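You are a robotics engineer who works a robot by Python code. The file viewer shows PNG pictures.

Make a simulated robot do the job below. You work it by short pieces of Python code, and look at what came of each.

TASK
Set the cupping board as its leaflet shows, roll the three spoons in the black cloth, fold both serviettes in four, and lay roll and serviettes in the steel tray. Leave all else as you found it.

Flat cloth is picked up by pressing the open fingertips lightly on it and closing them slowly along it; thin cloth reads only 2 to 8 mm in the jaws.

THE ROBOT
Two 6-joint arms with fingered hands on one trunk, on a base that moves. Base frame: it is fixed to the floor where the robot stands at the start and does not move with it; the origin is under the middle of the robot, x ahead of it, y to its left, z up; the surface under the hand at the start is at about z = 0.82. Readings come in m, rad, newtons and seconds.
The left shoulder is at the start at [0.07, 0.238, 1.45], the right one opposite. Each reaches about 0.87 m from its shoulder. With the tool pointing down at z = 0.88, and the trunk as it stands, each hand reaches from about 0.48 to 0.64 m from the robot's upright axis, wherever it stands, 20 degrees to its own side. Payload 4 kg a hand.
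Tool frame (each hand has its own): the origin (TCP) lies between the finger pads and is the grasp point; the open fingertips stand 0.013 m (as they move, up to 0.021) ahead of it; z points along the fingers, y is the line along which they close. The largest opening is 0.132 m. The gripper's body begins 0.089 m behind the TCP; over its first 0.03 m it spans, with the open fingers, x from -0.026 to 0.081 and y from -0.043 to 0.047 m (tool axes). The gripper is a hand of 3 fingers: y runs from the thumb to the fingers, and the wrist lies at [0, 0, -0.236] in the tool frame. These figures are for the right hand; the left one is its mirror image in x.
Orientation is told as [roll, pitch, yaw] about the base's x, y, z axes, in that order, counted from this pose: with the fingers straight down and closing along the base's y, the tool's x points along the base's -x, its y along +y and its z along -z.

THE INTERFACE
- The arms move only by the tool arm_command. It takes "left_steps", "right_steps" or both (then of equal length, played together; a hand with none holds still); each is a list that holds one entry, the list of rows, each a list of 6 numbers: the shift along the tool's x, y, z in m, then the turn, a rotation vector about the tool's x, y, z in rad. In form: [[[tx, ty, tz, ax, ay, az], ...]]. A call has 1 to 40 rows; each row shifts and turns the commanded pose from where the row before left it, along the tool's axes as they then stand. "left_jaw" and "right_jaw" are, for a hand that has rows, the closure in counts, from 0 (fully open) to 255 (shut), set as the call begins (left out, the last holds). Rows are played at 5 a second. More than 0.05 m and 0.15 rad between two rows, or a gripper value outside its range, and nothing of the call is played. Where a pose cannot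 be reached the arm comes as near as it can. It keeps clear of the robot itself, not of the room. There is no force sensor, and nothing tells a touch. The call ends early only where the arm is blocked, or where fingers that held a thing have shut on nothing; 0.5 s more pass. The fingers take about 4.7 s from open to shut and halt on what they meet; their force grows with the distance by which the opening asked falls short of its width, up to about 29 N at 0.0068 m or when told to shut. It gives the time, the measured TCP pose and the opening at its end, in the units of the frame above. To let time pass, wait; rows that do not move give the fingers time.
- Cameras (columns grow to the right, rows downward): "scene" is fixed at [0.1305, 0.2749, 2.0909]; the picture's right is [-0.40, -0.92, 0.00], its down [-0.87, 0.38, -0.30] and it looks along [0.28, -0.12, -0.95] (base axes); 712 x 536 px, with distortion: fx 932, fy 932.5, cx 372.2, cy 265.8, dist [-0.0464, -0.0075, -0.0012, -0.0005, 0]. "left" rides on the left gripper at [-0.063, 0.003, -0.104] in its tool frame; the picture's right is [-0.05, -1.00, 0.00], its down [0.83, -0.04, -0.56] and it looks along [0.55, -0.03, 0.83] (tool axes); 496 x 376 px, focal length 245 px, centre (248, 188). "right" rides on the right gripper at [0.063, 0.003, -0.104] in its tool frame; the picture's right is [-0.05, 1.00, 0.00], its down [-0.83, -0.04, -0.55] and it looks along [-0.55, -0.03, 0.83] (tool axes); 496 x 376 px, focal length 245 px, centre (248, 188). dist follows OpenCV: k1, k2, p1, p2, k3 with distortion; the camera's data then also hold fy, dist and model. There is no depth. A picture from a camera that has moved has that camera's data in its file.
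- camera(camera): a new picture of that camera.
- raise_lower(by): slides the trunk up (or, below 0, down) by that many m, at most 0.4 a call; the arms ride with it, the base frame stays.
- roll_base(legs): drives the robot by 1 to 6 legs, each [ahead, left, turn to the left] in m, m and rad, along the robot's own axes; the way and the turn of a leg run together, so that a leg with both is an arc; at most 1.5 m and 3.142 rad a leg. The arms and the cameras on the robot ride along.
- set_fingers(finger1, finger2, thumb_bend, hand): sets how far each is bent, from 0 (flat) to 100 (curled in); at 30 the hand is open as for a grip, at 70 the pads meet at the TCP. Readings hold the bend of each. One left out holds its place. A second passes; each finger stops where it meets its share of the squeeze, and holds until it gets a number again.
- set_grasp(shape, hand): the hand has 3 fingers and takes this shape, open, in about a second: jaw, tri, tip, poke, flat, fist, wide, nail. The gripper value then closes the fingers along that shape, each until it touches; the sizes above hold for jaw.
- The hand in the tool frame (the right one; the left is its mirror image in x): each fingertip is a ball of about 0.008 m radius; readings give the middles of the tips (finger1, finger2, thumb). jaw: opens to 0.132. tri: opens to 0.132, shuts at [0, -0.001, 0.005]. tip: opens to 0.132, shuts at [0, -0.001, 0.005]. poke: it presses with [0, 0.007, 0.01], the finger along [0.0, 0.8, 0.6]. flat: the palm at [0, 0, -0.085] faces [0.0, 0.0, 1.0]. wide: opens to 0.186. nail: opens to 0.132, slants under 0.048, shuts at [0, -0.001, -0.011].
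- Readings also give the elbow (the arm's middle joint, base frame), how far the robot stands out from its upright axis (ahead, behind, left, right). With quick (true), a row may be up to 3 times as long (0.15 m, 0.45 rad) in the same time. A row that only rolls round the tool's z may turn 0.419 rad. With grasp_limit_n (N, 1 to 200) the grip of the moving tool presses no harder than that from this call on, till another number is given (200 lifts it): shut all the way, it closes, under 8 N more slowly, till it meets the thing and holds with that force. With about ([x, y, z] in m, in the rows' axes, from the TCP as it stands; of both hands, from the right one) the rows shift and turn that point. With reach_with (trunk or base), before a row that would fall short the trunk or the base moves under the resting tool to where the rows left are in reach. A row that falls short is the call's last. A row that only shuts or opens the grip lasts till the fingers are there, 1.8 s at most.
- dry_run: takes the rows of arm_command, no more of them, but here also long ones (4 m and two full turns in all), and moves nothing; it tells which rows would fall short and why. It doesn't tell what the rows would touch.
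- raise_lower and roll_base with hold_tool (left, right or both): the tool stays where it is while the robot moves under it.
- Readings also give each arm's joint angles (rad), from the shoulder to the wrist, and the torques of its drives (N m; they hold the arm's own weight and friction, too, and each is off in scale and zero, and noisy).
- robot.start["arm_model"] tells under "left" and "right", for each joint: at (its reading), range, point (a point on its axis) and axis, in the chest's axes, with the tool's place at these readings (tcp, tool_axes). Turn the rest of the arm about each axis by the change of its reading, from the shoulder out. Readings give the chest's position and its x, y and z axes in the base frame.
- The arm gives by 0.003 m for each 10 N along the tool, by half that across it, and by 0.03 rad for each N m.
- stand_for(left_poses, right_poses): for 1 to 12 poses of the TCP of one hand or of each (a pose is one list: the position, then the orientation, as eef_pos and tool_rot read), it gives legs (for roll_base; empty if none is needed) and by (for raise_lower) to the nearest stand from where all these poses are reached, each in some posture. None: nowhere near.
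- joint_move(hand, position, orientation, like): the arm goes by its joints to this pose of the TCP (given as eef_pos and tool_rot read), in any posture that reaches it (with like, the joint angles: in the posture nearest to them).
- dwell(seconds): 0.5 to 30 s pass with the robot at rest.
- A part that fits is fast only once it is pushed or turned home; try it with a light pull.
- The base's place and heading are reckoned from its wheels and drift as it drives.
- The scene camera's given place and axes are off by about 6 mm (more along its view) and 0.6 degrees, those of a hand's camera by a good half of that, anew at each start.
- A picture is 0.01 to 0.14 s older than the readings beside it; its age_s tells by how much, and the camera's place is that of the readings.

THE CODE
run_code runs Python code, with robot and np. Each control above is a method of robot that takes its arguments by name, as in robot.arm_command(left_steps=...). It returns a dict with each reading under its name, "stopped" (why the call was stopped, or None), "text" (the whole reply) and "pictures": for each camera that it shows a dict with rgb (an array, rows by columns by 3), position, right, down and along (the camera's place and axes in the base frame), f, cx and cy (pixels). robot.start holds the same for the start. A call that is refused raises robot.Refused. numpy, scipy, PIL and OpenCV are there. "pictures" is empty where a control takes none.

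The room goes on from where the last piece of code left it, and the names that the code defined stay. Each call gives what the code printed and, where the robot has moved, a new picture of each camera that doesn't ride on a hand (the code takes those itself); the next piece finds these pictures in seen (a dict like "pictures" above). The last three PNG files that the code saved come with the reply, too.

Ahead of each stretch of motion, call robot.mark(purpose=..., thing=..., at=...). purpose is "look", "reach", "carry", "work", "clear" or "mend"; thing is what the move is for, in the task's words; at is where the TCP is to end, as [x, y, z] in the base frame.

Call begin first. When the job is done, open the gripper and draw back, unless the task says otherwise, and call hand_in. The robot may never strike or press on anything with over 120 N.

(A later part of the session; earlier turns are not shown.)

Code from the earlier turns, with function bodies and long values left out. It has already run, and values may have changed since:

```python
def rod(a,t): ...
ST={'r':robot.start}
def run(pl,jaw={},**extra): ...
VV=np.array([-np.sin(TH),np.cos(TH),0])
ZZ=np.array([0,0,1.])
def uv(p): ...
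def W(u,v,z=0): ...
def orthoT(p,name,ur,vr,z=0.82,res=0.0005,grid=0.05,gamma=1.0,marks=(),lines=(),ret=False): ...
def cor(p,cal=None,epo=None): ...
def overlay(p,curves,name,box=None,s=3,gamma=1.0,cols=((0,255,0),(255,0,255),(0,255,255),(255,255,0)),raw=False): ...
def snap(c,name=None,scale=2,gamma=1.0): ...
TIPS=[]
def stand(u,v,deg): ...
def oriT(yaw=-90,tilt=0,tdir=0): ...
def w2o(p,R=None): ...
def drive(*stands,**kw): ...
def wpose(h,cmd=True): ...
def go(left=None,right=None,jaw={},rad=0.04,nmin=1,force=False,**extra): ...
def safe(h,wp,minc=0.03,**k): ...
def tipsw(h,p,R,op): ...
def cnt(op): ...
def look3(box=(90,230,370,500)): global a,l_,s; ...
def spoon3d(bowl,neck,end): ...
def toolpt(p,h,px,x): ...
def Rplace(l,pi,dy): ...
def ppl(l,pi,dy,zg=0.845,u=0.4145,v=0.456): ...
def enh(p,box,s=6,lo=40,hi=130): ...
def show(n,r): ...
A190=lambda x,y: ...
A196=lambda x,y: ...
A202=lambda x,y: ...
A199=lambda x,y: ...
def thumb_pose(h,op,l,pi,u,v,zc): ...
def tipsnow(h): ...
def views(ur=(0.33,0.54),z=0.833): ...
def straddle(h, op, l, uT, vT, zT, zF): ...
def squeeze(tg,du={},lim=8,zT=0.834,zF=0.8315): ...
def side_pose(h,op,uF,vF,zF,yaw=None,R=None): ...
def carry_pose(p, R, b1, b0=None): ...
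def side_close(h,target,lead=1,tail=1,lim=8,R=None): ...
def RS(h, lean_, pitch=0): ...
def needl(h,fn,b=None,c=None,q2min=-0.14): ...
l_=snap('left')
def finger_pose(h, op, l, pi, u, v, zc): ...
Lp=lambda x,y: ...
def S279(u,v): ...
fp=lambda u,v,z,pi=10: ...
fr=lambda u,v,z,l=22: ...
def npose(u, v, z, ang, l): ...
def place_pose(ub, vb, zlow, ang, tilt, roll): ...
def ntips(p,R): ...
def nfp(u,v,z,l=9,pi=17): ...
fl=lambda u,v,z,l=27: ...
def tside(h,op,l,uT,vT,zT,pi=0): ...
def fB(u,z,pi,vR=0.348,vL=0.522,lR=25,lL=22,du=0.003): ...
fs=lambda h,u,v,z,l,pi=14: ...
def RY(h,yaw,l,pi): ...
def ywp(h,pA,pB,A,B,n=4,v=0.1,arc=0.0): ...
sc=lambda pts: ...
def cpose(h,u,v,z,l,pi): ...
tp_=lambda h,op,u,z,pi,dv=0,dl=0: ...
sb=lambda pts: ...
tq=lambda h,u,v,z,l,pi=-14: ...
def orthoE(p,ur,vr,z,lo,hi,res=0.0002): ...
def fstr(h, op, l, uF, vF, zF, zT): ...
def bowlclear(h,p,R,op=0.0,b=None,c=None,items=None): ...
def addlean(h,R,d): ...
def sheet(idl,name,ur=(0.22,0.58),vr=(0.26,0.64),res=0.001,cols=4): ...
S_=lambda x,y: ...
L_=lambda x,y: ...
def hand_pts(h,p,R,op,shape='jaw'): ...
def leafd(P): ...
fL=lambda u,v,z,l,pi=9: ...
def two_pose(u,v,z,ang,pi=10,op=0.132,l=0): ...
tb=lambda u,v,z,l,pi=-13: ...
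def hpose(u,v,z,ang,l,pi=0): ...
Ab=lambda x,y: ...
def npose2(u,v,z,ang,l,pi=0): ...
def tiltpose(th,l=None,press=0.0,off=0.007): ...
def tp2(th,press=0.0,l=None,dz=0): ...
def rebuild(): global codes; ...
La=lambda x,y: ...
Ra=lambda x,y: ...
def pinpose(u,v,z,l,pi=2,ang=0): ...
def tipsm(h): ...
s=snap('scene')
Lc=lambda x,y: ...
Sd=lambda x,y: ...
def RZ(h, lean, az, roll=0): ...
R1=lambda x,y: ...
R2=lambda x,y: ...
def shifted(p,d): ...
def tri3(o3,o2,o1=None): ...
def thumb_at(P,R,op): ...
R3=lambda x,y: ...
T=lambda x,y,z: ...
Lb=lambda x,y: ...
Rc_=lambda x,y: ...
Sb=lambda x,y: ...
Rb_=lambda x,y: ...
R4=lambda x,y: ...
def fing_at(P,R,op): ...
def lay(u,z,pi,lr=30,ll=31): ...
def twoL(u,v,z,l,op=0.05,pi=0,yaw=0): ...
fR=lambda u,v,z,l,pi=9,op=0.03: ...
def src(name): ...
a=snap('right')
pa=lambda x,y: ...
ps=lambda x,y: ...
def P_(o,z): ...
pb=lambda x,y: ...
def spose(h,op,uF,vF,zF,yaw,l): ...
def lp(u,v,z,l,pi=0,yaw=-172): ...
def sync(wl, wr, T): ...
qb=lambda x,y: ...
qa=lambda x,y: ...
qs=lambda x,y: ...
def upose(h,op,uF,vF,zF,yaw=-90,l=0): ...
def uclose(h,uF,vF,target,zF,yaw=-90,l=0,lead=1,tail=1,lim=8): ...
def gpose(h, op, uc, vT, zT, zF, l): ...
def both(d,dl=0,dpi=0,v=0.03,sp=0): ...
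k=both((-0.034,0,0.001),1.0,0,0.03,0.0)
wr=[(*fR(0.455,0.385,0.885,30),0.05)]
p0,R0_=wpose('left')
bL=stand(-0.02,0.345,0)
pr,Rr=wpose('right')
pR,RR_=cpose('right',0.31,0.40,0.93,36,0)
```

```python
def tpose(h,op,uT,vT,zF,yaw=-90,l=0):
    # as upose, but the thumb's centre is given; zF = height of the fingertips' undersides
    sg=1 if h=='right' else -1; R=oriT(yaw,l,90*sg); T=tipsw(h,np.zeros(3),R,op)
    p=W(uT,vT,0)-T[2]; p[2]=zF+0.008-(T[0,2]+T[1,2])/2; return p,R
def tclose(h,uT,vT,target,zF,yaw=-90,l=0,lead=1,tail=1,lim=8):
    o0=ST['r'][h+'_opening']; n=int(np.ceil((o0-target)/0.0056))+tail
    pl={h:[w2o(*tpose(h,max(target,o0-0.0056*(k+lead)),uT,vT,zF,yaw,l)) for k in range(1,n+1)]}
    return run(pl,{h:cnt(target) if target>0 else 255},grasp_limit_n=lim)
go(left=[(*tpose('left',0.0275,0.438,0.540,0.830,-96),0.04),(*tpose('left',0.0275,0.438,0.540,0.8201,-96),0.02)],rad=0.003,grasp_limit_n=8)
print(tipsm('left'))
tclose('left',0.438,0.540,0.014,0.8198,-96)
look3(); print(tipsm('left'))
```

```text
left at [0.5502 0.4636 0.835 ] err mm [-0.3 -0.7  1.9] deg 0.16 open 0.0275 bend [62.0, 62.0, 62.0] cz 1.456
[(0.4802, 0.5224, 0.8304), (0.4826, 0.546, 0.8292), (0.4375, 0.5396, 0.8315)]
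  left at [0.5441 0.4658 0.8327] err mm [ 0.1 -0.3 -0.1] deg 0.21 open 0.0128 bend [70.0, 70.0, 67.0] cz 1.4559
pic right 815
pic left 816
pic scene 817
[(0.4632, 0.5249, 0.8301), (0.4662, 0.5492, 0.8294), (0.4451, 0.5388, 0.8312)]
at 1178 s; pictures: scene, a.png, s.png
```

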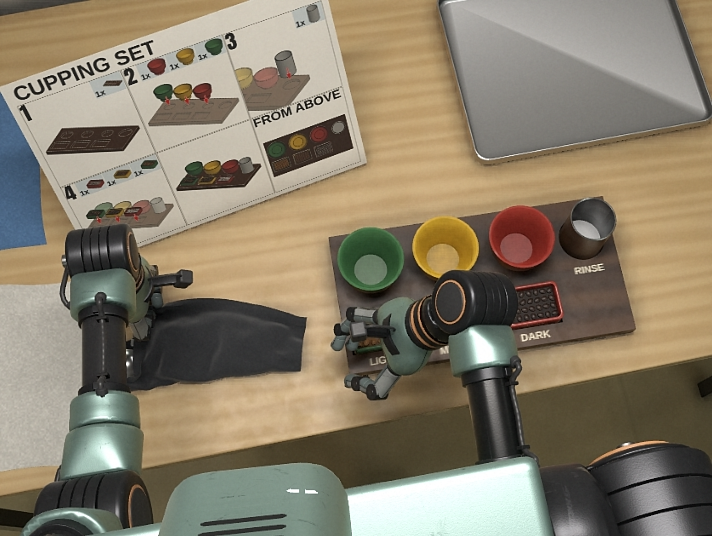

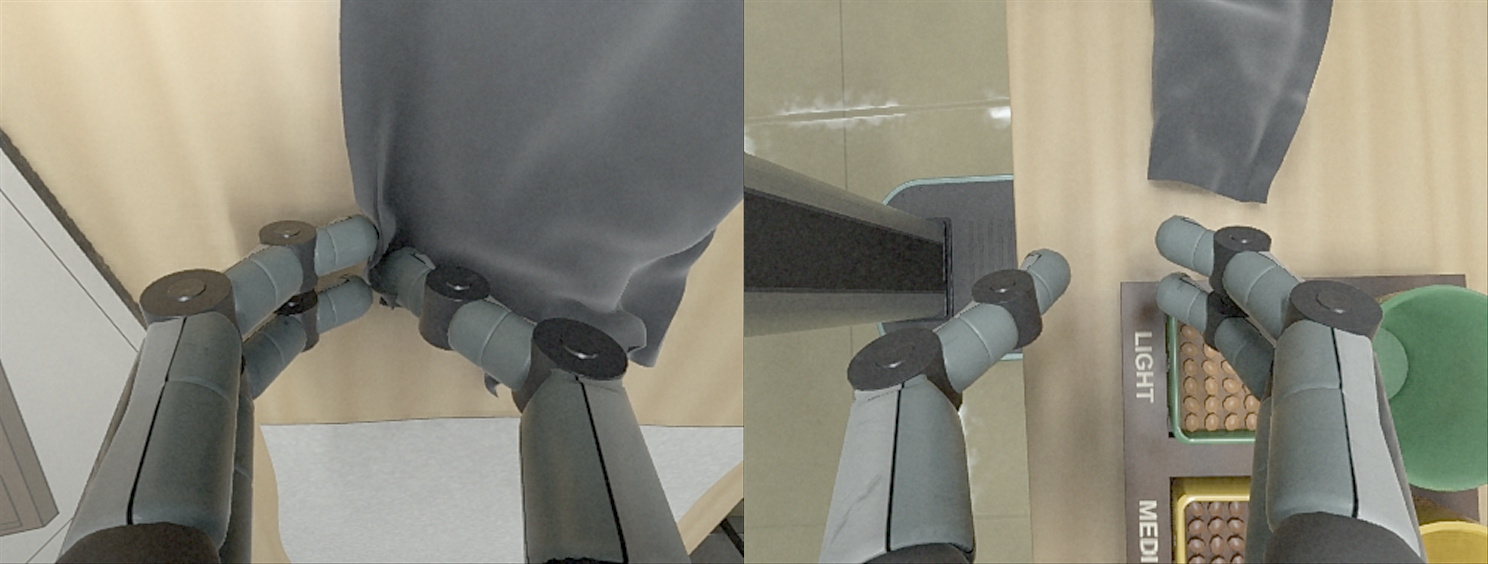

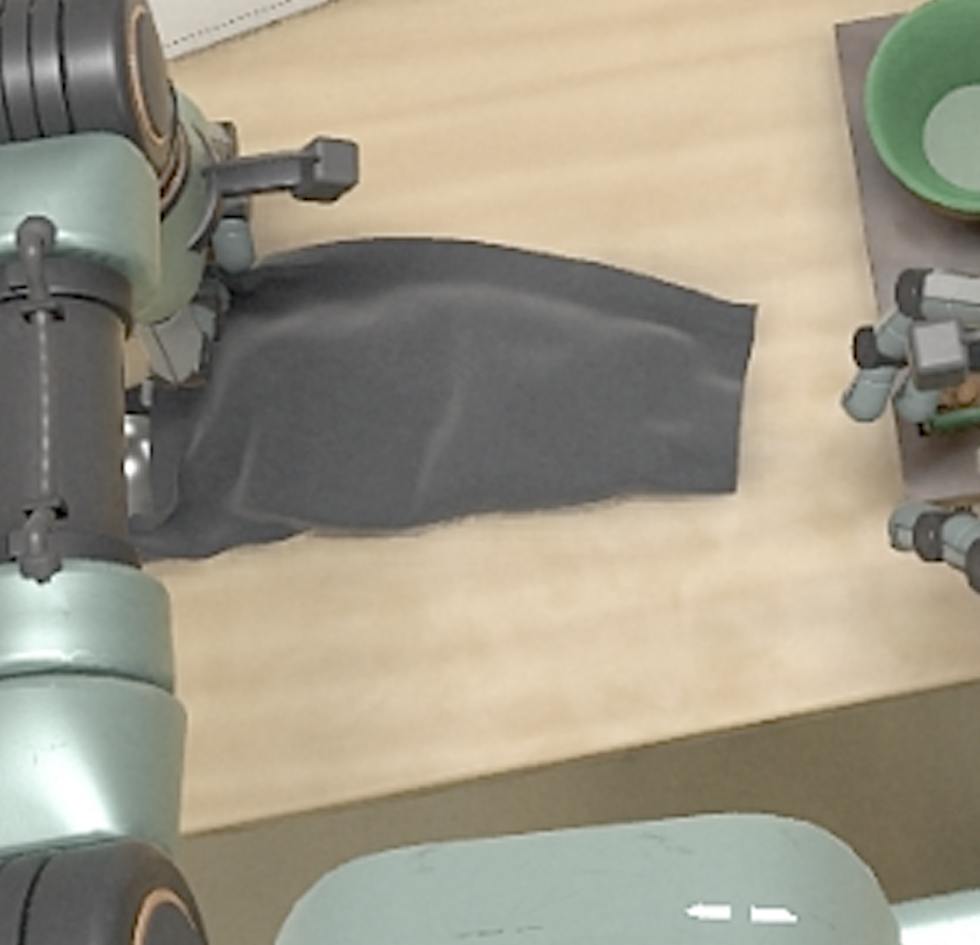

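```python
seq=[w2o(*tpose('left',op,0.4405,0.540,0.8193,-96)) for op in (0.006,0.002,0,0)]
run({'left':seq},{'left':255},grasp_limit_n=8); print(tipsm('left'))
bR=stand(-0.02,0.525,0)
print(needl('left',lambda l:cpose('left',0.425,0.545,0.875,l,0),b=bR,q2min=-0.13),needl('right',lambda l:tpose('right',0.03,0.38,0.342,0.8205,-110,l),b=bR,q2min=-0.15))
go(left=[(*cpose('left',0.445,0.540,0.845,3,0),0.04),(*cpose('left',0.425,0.545,0.878,25,0),0.05)],rad=0.006)
look3()
```

```text
left at [0.5406 0.4673 0.8332] err mm [ 0.9 -0.2  0.9] deg 0.16 open 0.004 bend [71.0, 71.0, 71.0] cz 1.4559
[(0.4552, 0.5266, 0.8291), (0.4584, 0.5502, 0.8298), (0.4439, 0.54, 0.8317)]
42.0 0.0
  left at [0.5168 0.4793 0.8816] err mm [ 0.   0.3 -0. ] deg 0.14 open 0.0 bend [71.0, 71.0, 72.0] cz 1.4559
pic right 818
pic left 819
pic scene 820
at 1183 s; pictures: scene, a.png, s.png
```

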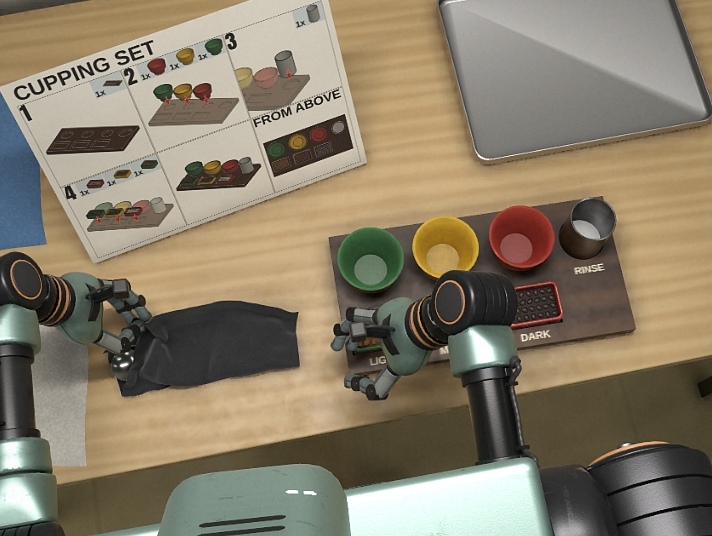

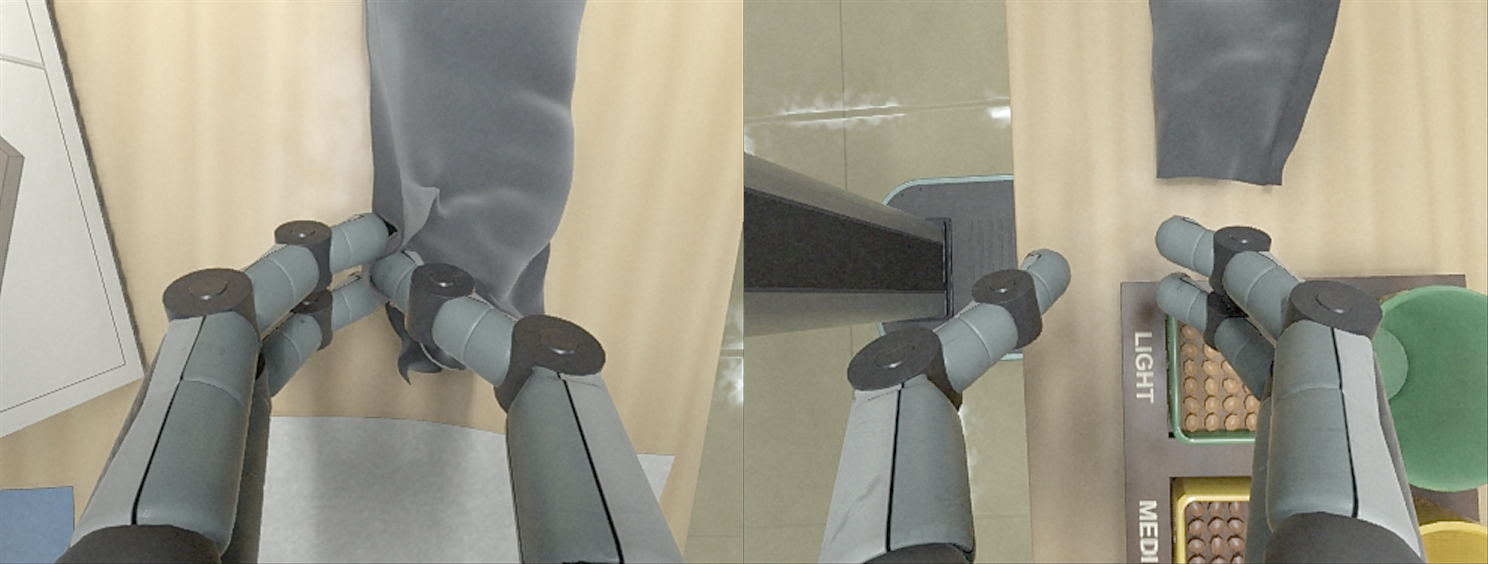

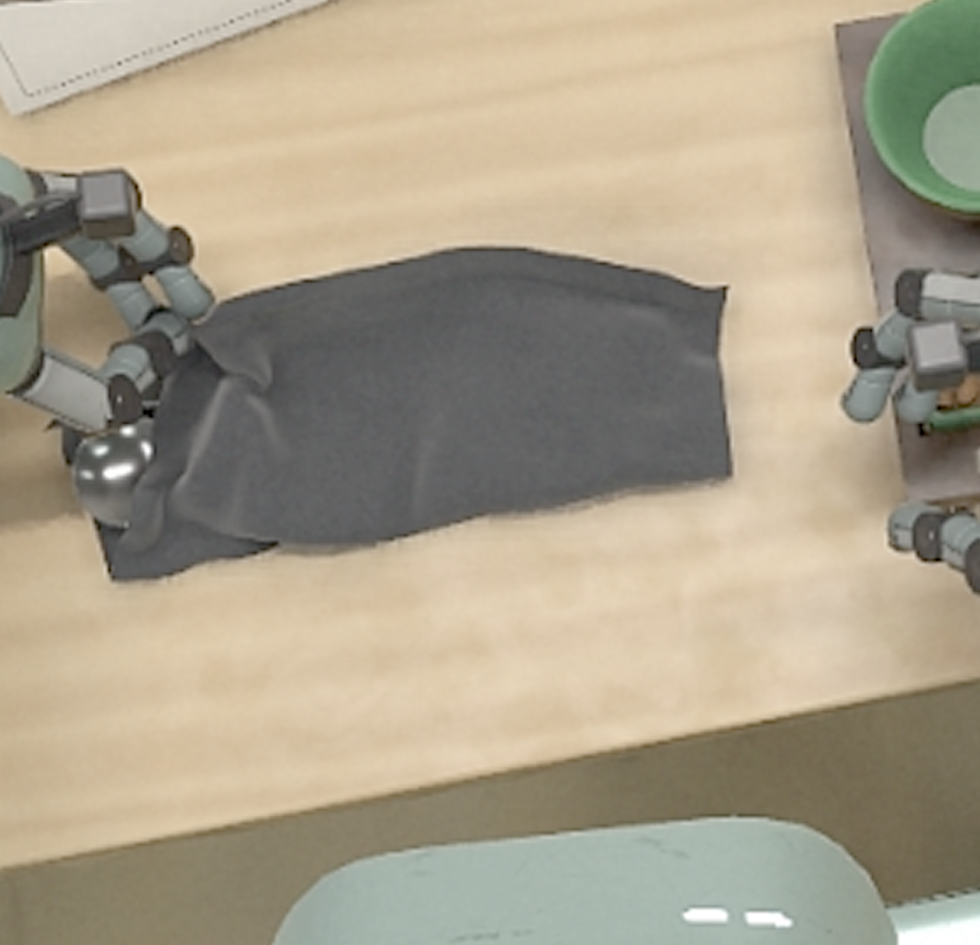

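```python
go(left=[(*cpose('left',0.425,0.540,0.874,44,0),0.05)])
drive(stand(-0.02,0.53,0),hold_tool='both')
wr=[(*tpose('right',0.024,0.36,0.335,0.885,-96,8),0.1),(*tpose('right',0.024,0.385,0.340,0.85,-102,0),0.08)]
safe('right',wr,op=0.03,rad=0.015)
go(right=wr,jaw={'right':cnt(0.024)},rad=0.015)
look3(); print(tipsm('right')); orthoT(cor(a),'b.png',(0.32,0.47),(0.30,0.45),z=0.823,res=0.00015,grid=0.01,gamma=0.42)
```

```text
left at [0.5167 0.4748 0.877 ] err mm [ 0.5 -0.4  0.1] deg 0.16 open 0.0 bend [71.0, 71.0, 71.0] cz 1.4559
legs [[-0.001  0.189 -0.   ]] stopped None now [-0.0242  0.533 ] deg 0.1 ep 37 t 1189.7
right rows 9 margin 0.07 leaflet (0.131, 'f1', [0.406, 0.336])
  right at [0.4625 0.2747 0.8628] err mm [-0.6  0.7 -0.2] deg 0.18 open 0.0231 bend [62.0, 63.0, 63.0] cz 1.4559
pic right 821
pic left 822
pic scene 823
[(0.4264, 0.3441, 0.8567), (0.4221, 0.3203, 0.8567), (0.3849, 0.3409, 0.8582)]
at 1193 s; pictures: scene, a.png, s.png, b.png
```

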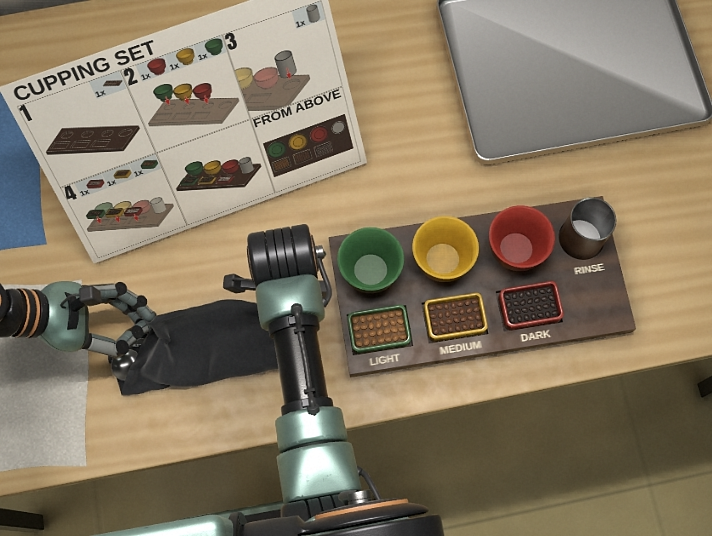

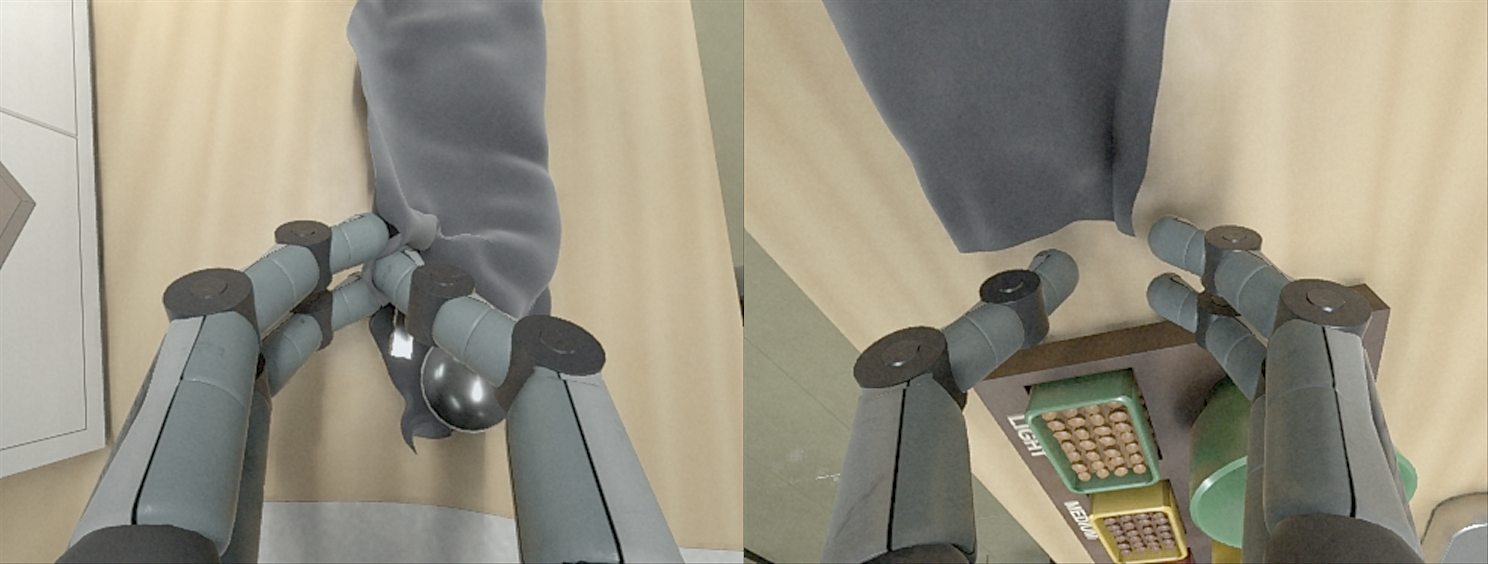

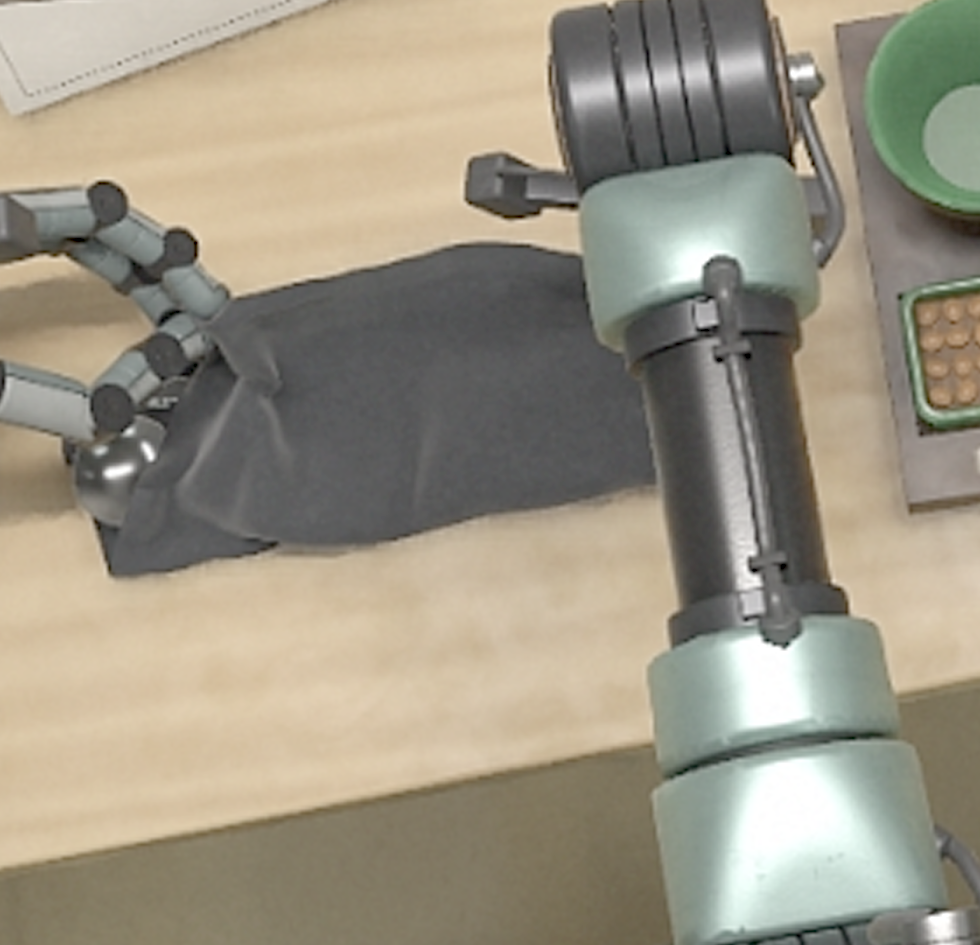

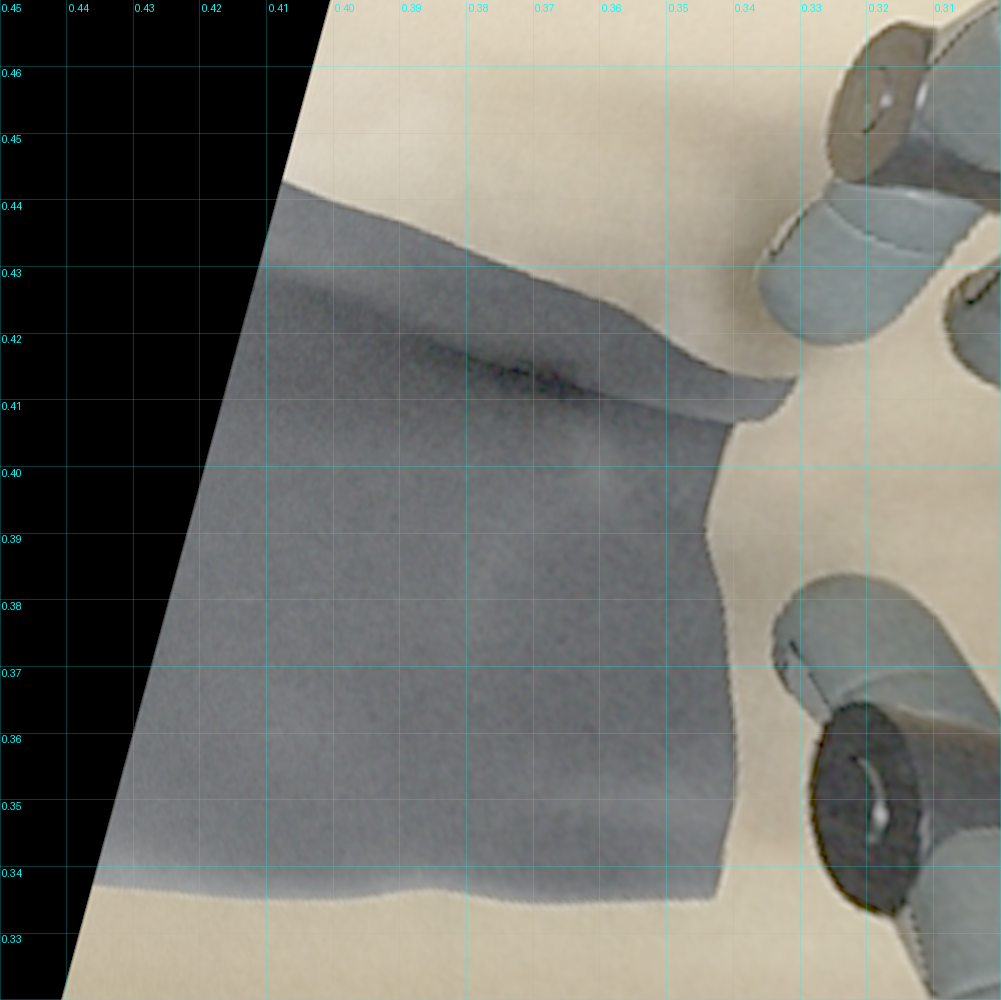

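```python
def upose2(h,op,uF,vF,zF,yaw,l=0,pi=0):
    sg=1 if h=='right' else -1
    return side_pose(h,op,uF,vF,zF,R=rod(rod(ZZ,np.radians(yaw+90))@VV,np.radians(pi))@oriT(yaw,l,90*sg))
print(needl('right',lambda l:upose2('right',0.023,0.435,0.349,0.8205,-108,l,3),q2min=-0.155))
go(right=[(*upose2('right',0.023,0.436,0.349,0.835,-108,0,3),0.05),(*upose2('right',0.023,0.435,0.349,0.8208,-108,0,3),0.02)],rad=0.004,grasp_limit_n=8)
a0=snap('right'); print(tipsm('right'))
seq=[w2o(*upose2('right',op,0.434,0.349,z,-108,0,pi)) for op,z,pi in ((0.013,0.8205,3),(0.008,0.8203,2),(0.003,0.8200,1),(0,0.8198,0),(0,0.8198,0),(0,0.8198,0))]
run({'right':seq},{'right':255},grasp_limit_n=8)
look3(); print(tipsm('right')); overlay(a0,[],'b.png',s=2,gamma=0.5)
```

```text
0.0
  right at [0.4769 0.2909 0.8357] err mm [-0.4 -0.3  0.9] deg 0.31 open 0.0231 bend [63.0, 63.0, 63.0] cz 1.4559
pic right 824
[(0.4385, 0.3599, 0.8289), (0.4317, 0.337, 0.8287), (0.3968, 0.3613, 0.8321)]
  right at [0.4864 0.2864 0.8351] err mm [0.2 0.2 2.3] deg 0.25 open 0.0 bend [71.0, 71.0, 70.0] cz 1.456
pic right 825
pic left 826
pic scene 827
[(0.4335, 0.3617, 0.8295), (0.4273, 0.3381, 0.8293), (0.4197, 0.3539, 0.8322)]
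at 1198 s; pictures: scene, a.png, s.png, b.png
```

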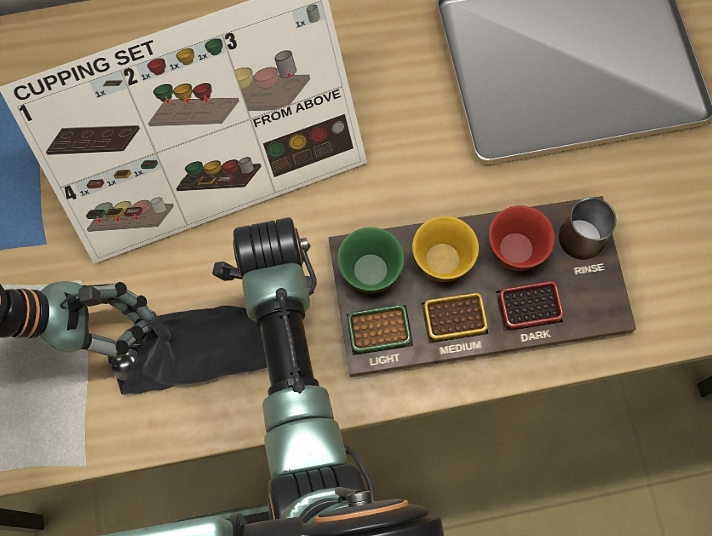

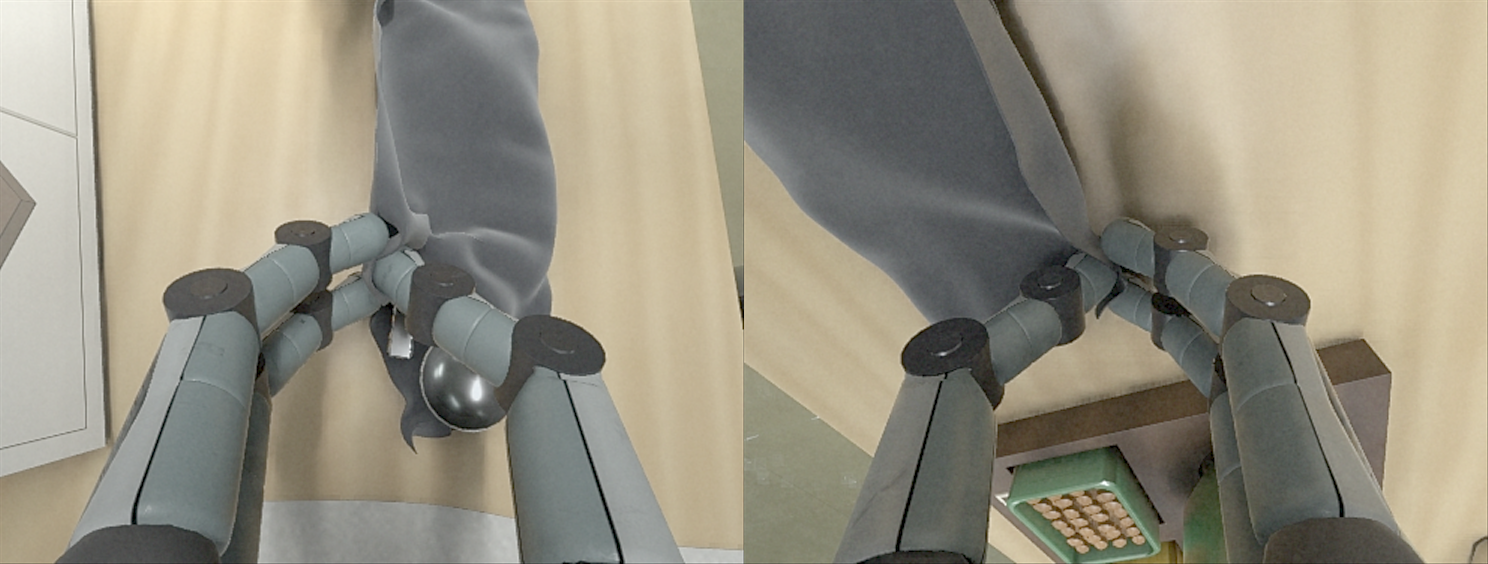

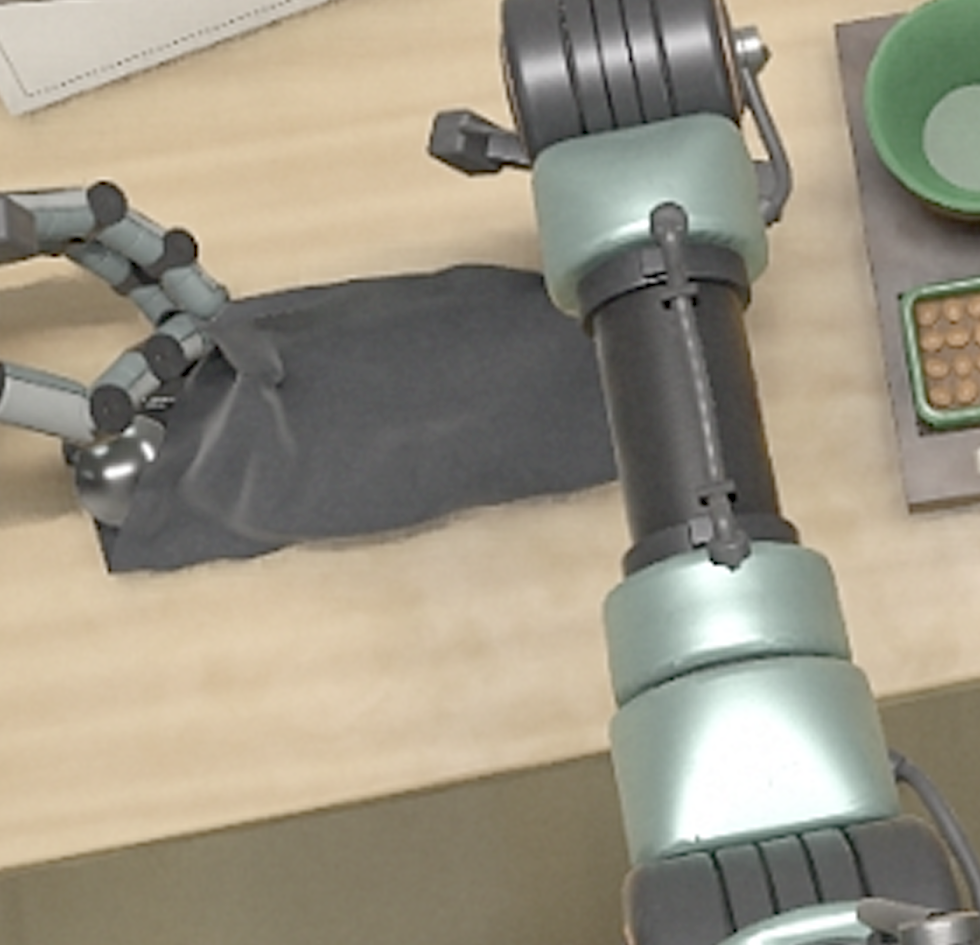

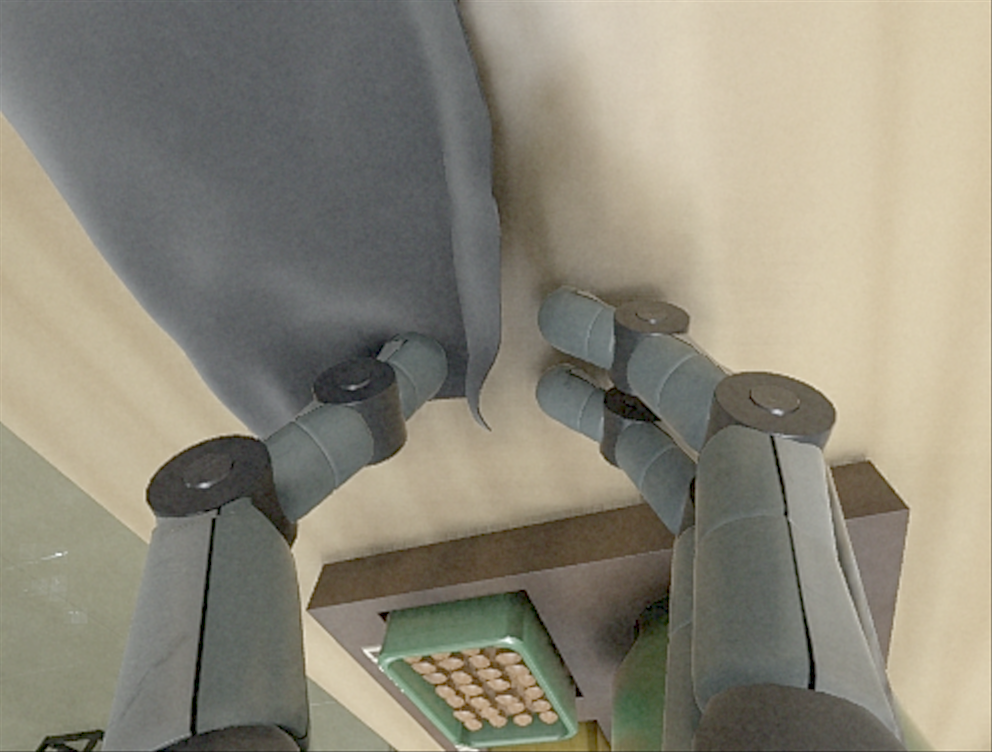

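```python
def planarc(KL,KR,q2=-0.13,add=1):
    WL=[];WR=[]
    for (u,v,z,pi),(ur,vr,zr,pr_) in zip(KL,KR):
        l=needl('left',lambda l:cpose('left',u,v,z,l,pi),q2min=q2); lr_=needl('right',lambda l:cpose('right',ur,vr,zr,l,pr_),q2min=q2)
        WL.append((u,v,z,l+add,pi)); WR.append((ur,vr,zr,lr_+add,pr_))
    print([k[3] for k in WL],[k[3] for k in WR]); return WL,WR
KL=[(0.418,0.545,0.892,0),(0.395,0.552,0.915,-3),(0.350,0.558,0.925,-8),(0.300,0.562,0.910,-12),(0.262,0.564,0.878,-15),(0.245,0.565,0.845,-18)]
KR=[(0.420,0.354,0.852,0),(0.395,0.353,0.885,-3),(0.350,0.352,0.903,-8),(0.305,0.352,0.892,-12),(0.275,0.352,0.866,-15),(0.262,0.352,0.838,-18)]
WL,WR=planarc(KL,KR)
wl,wr=sync([cpose('left',*k) for k in WL[:3]],[cpose('right',*k) for k in WR[:3]],[0.8,0.8,0.8])
go(left=wl,right=wr,rad=0.01)
look3()
```

```text
[46.0, 46.5, 47.5, 47.5, 46.0, 44.5] [2.5, 5.0, 7.0, 8.0, 8.0, 7.0]
  left at [0.4452 0.5047 0.9281] err mm [ 0.4 -0.7  0.4] deg 0.23 open 0.0 bend [71.0, 71.0, 71.0] cz 1.4559
  right at [0.4103 0.2992 0.907 ] err mm [-0.   0.3  0.1] deg 0.35 open 0.0 bend [71.0, 71.0, 70.0] cz 1.4559
pic right 828
pic left 829
pic scene 830
at 1206 s; pictures: scene, a.png, s.png
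```

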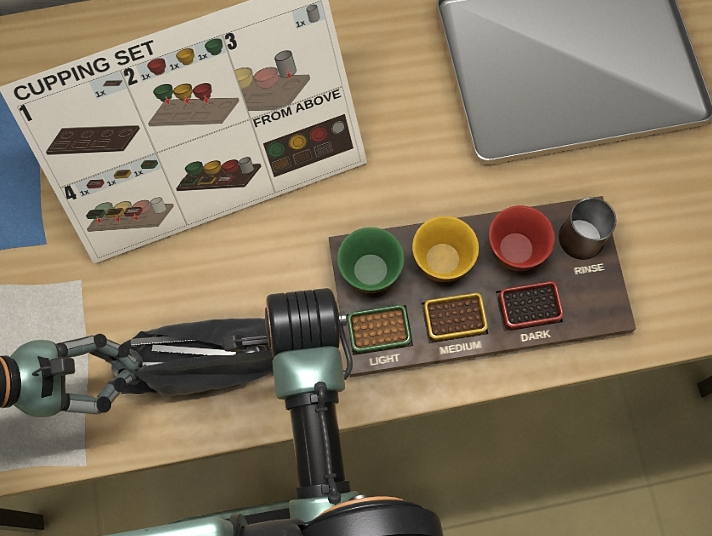

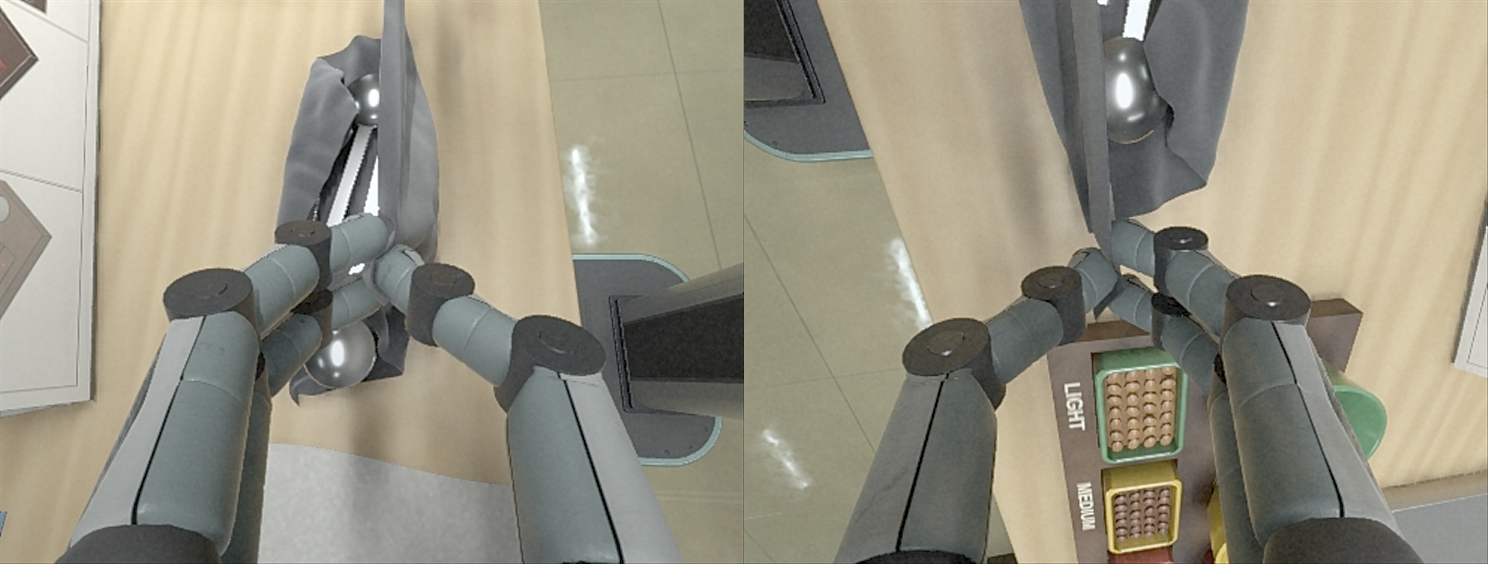

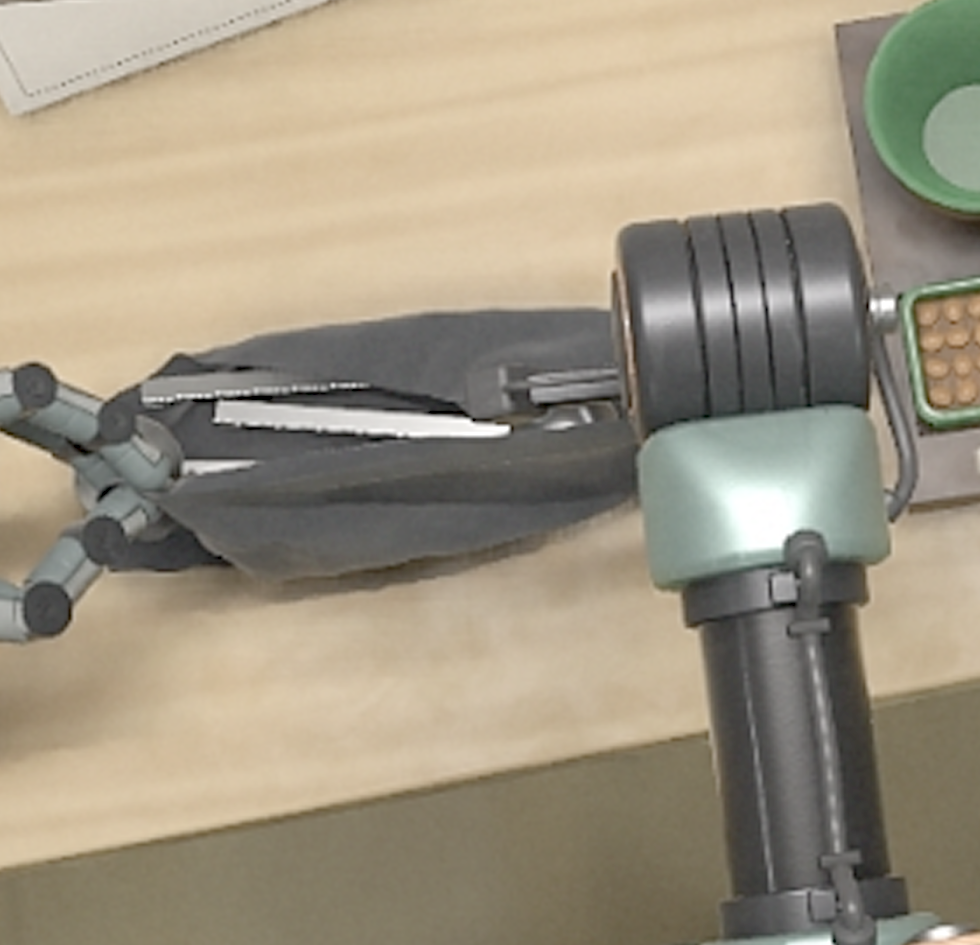

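```python
KL=[(0.300,0.562,0.912,-12),(0.258,0.565,0.882,-15),(0.238,0.567,0.845,-18)]
KR=[(0.305,0.352,0.892,-12),(0.275,0.352,0.866,-15),(0.262,0.352,0.838,-18)]
WL,WR=planarc(KL,KR)
wl,wr=sync([cpose('left',*k) for k in WL],[cpose('right',*k) for k in WR],[0.8,0.8,0.7])
go(left=wl,right=wr,rad=0.01)
look3(); orthoT(cor(s),'b.png',(0.20,0.46),(0.30,0.64),z=0.826,res=0.00028,grid=0.01,gamma=0.42)
```

```text
[47.5, 46.0, 44.0] [8.0, 8.0, 7.0]
  left at [0.3342 0.5321 0.8478] err mm [-1.  -0.5  0.1] deg 0.23 open 0.0 bend [71.0, 71.0, 71.0] cz 1.4559
  right at [0.3212 0.3144 0.8423] err mm [-1.7  1.   0.5] deg 0.27 open 0.0 bend [71.0, 71.0, 70.0] cz 1.4559
pic right 831
pic left 832
pic scene 833
at 1214 s; pictures: scene, a.png, s.png, b.png
```

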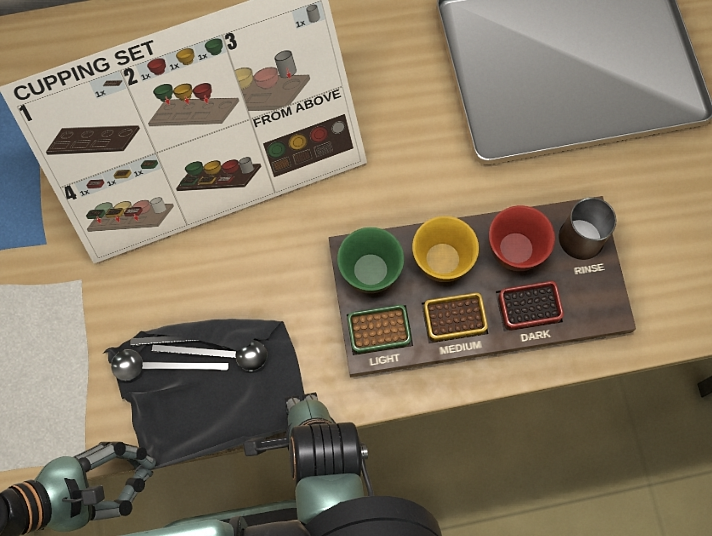

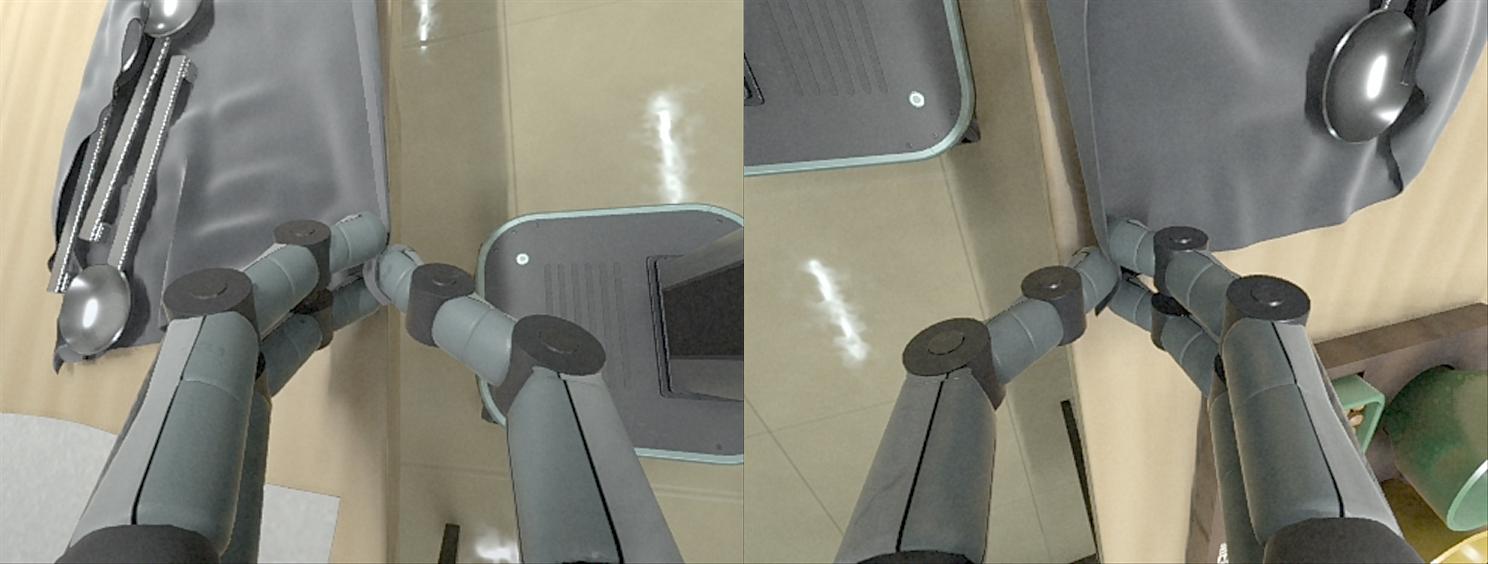

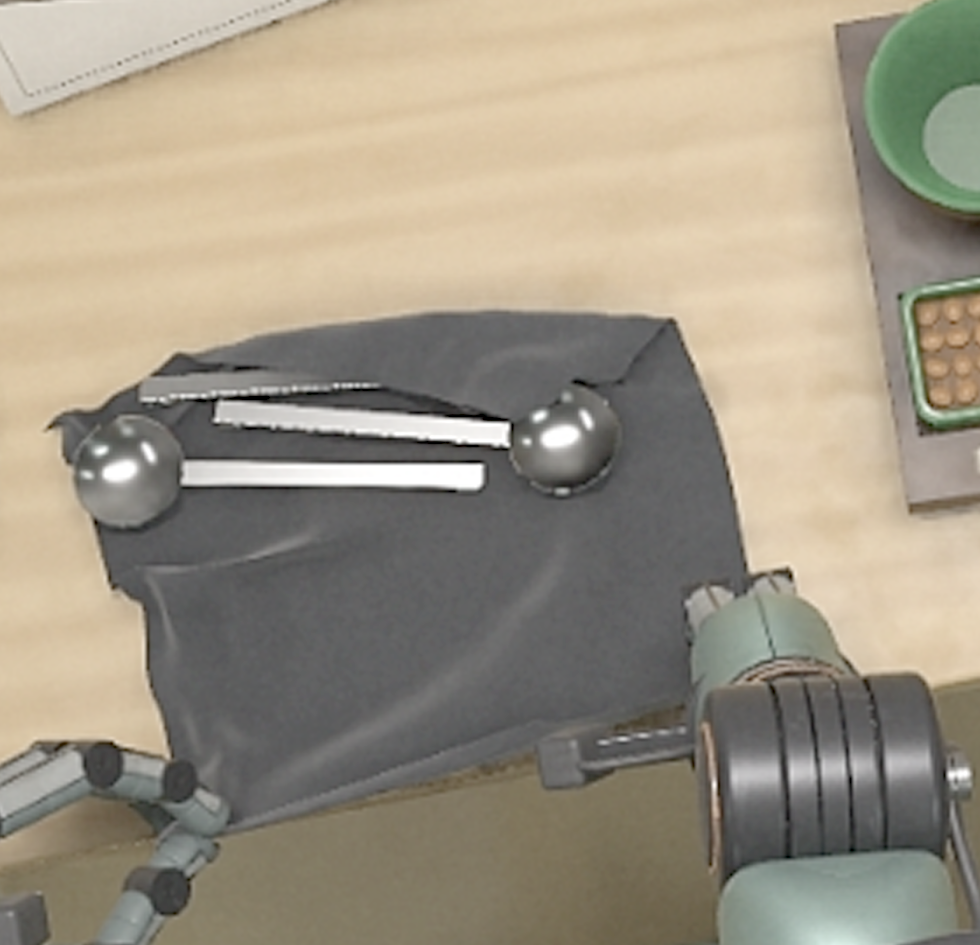

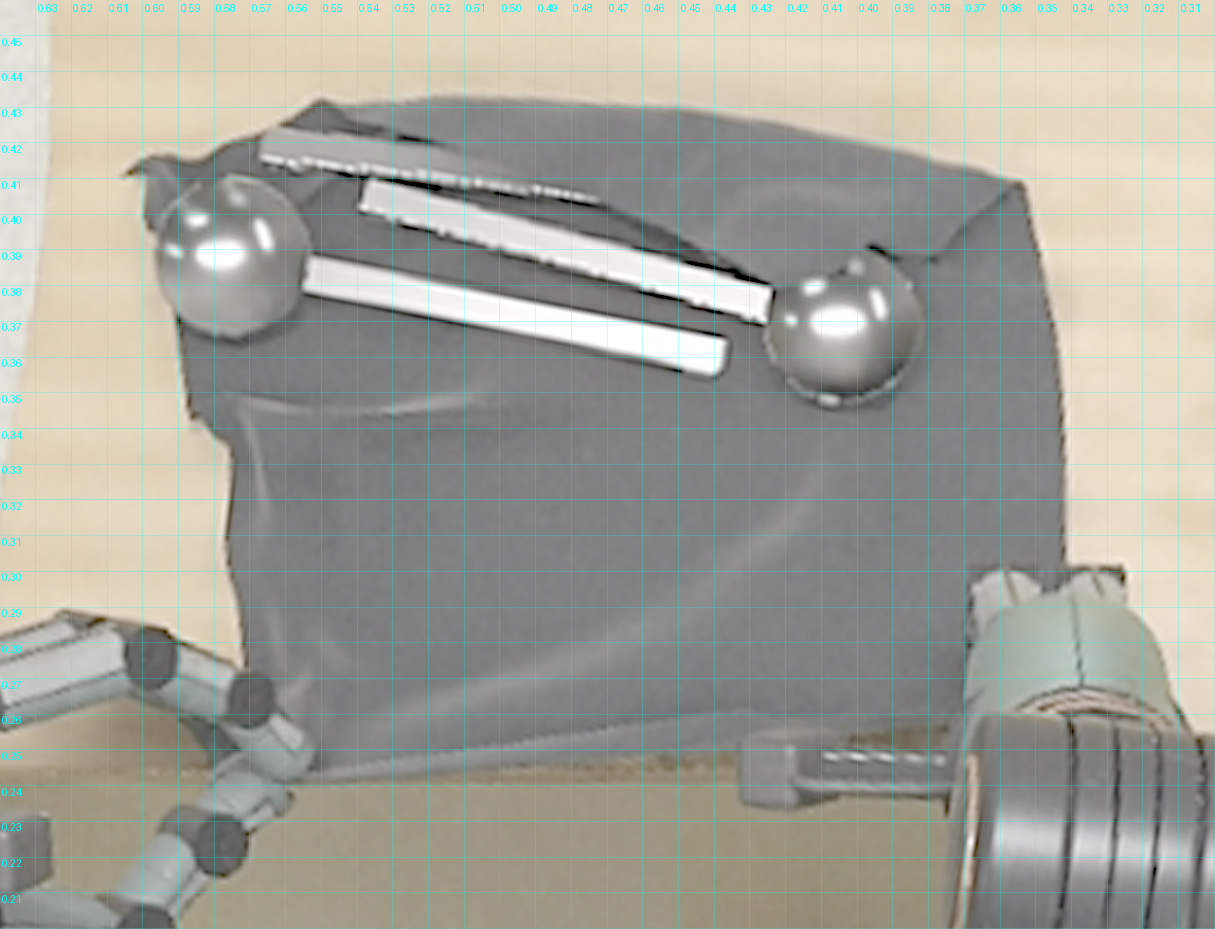

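```python
print([(t[0],t[1],t[2],t[3]) for t in TIPS if t[1]!='nail' and 0.004<t[3]<0.014][:20])
l=needl('left',lambda l:cpose('left',0.214,0.565,0.838,l,-18),q2min=-0.13); print(l)
go(left=[(*cpose('left',0.214,0.565,0.838,l+1,-18),0.03)],right=[(*cpose('right',0.256,0.350,0.836,7,-18),0.01)])
look3(); orthoT(cor(s),'b.png',(0.20,0.46),(0.30,0.64),z=0.826,res=0.00028,grid=0.01,gamma=0.42)
```

```text
[('right', 'jaw', 255, 0.0088), ('left', 'jaw', 255, 0.0077), ('right', 'jaw', 255, 0.0062)]
43.5
  left at [0.3103 0.5342 0.841 ] err mm [-0.9 -0.3  0.3] deg 0.40 open 0.0 bend [70.0, 71.0, 71.0] cz 1.4559
  right at [0.3149 0.3137 0.8399] err mm [-1.7  1.3  0.1] deg 0.22 open 0.0 bend [71.0, 71.0, 70.0] cz 1.4559
pic right 834
pic left 835
pic scene 836
at 1220 s; pictures: scene, a.png, s.png, b.png
```

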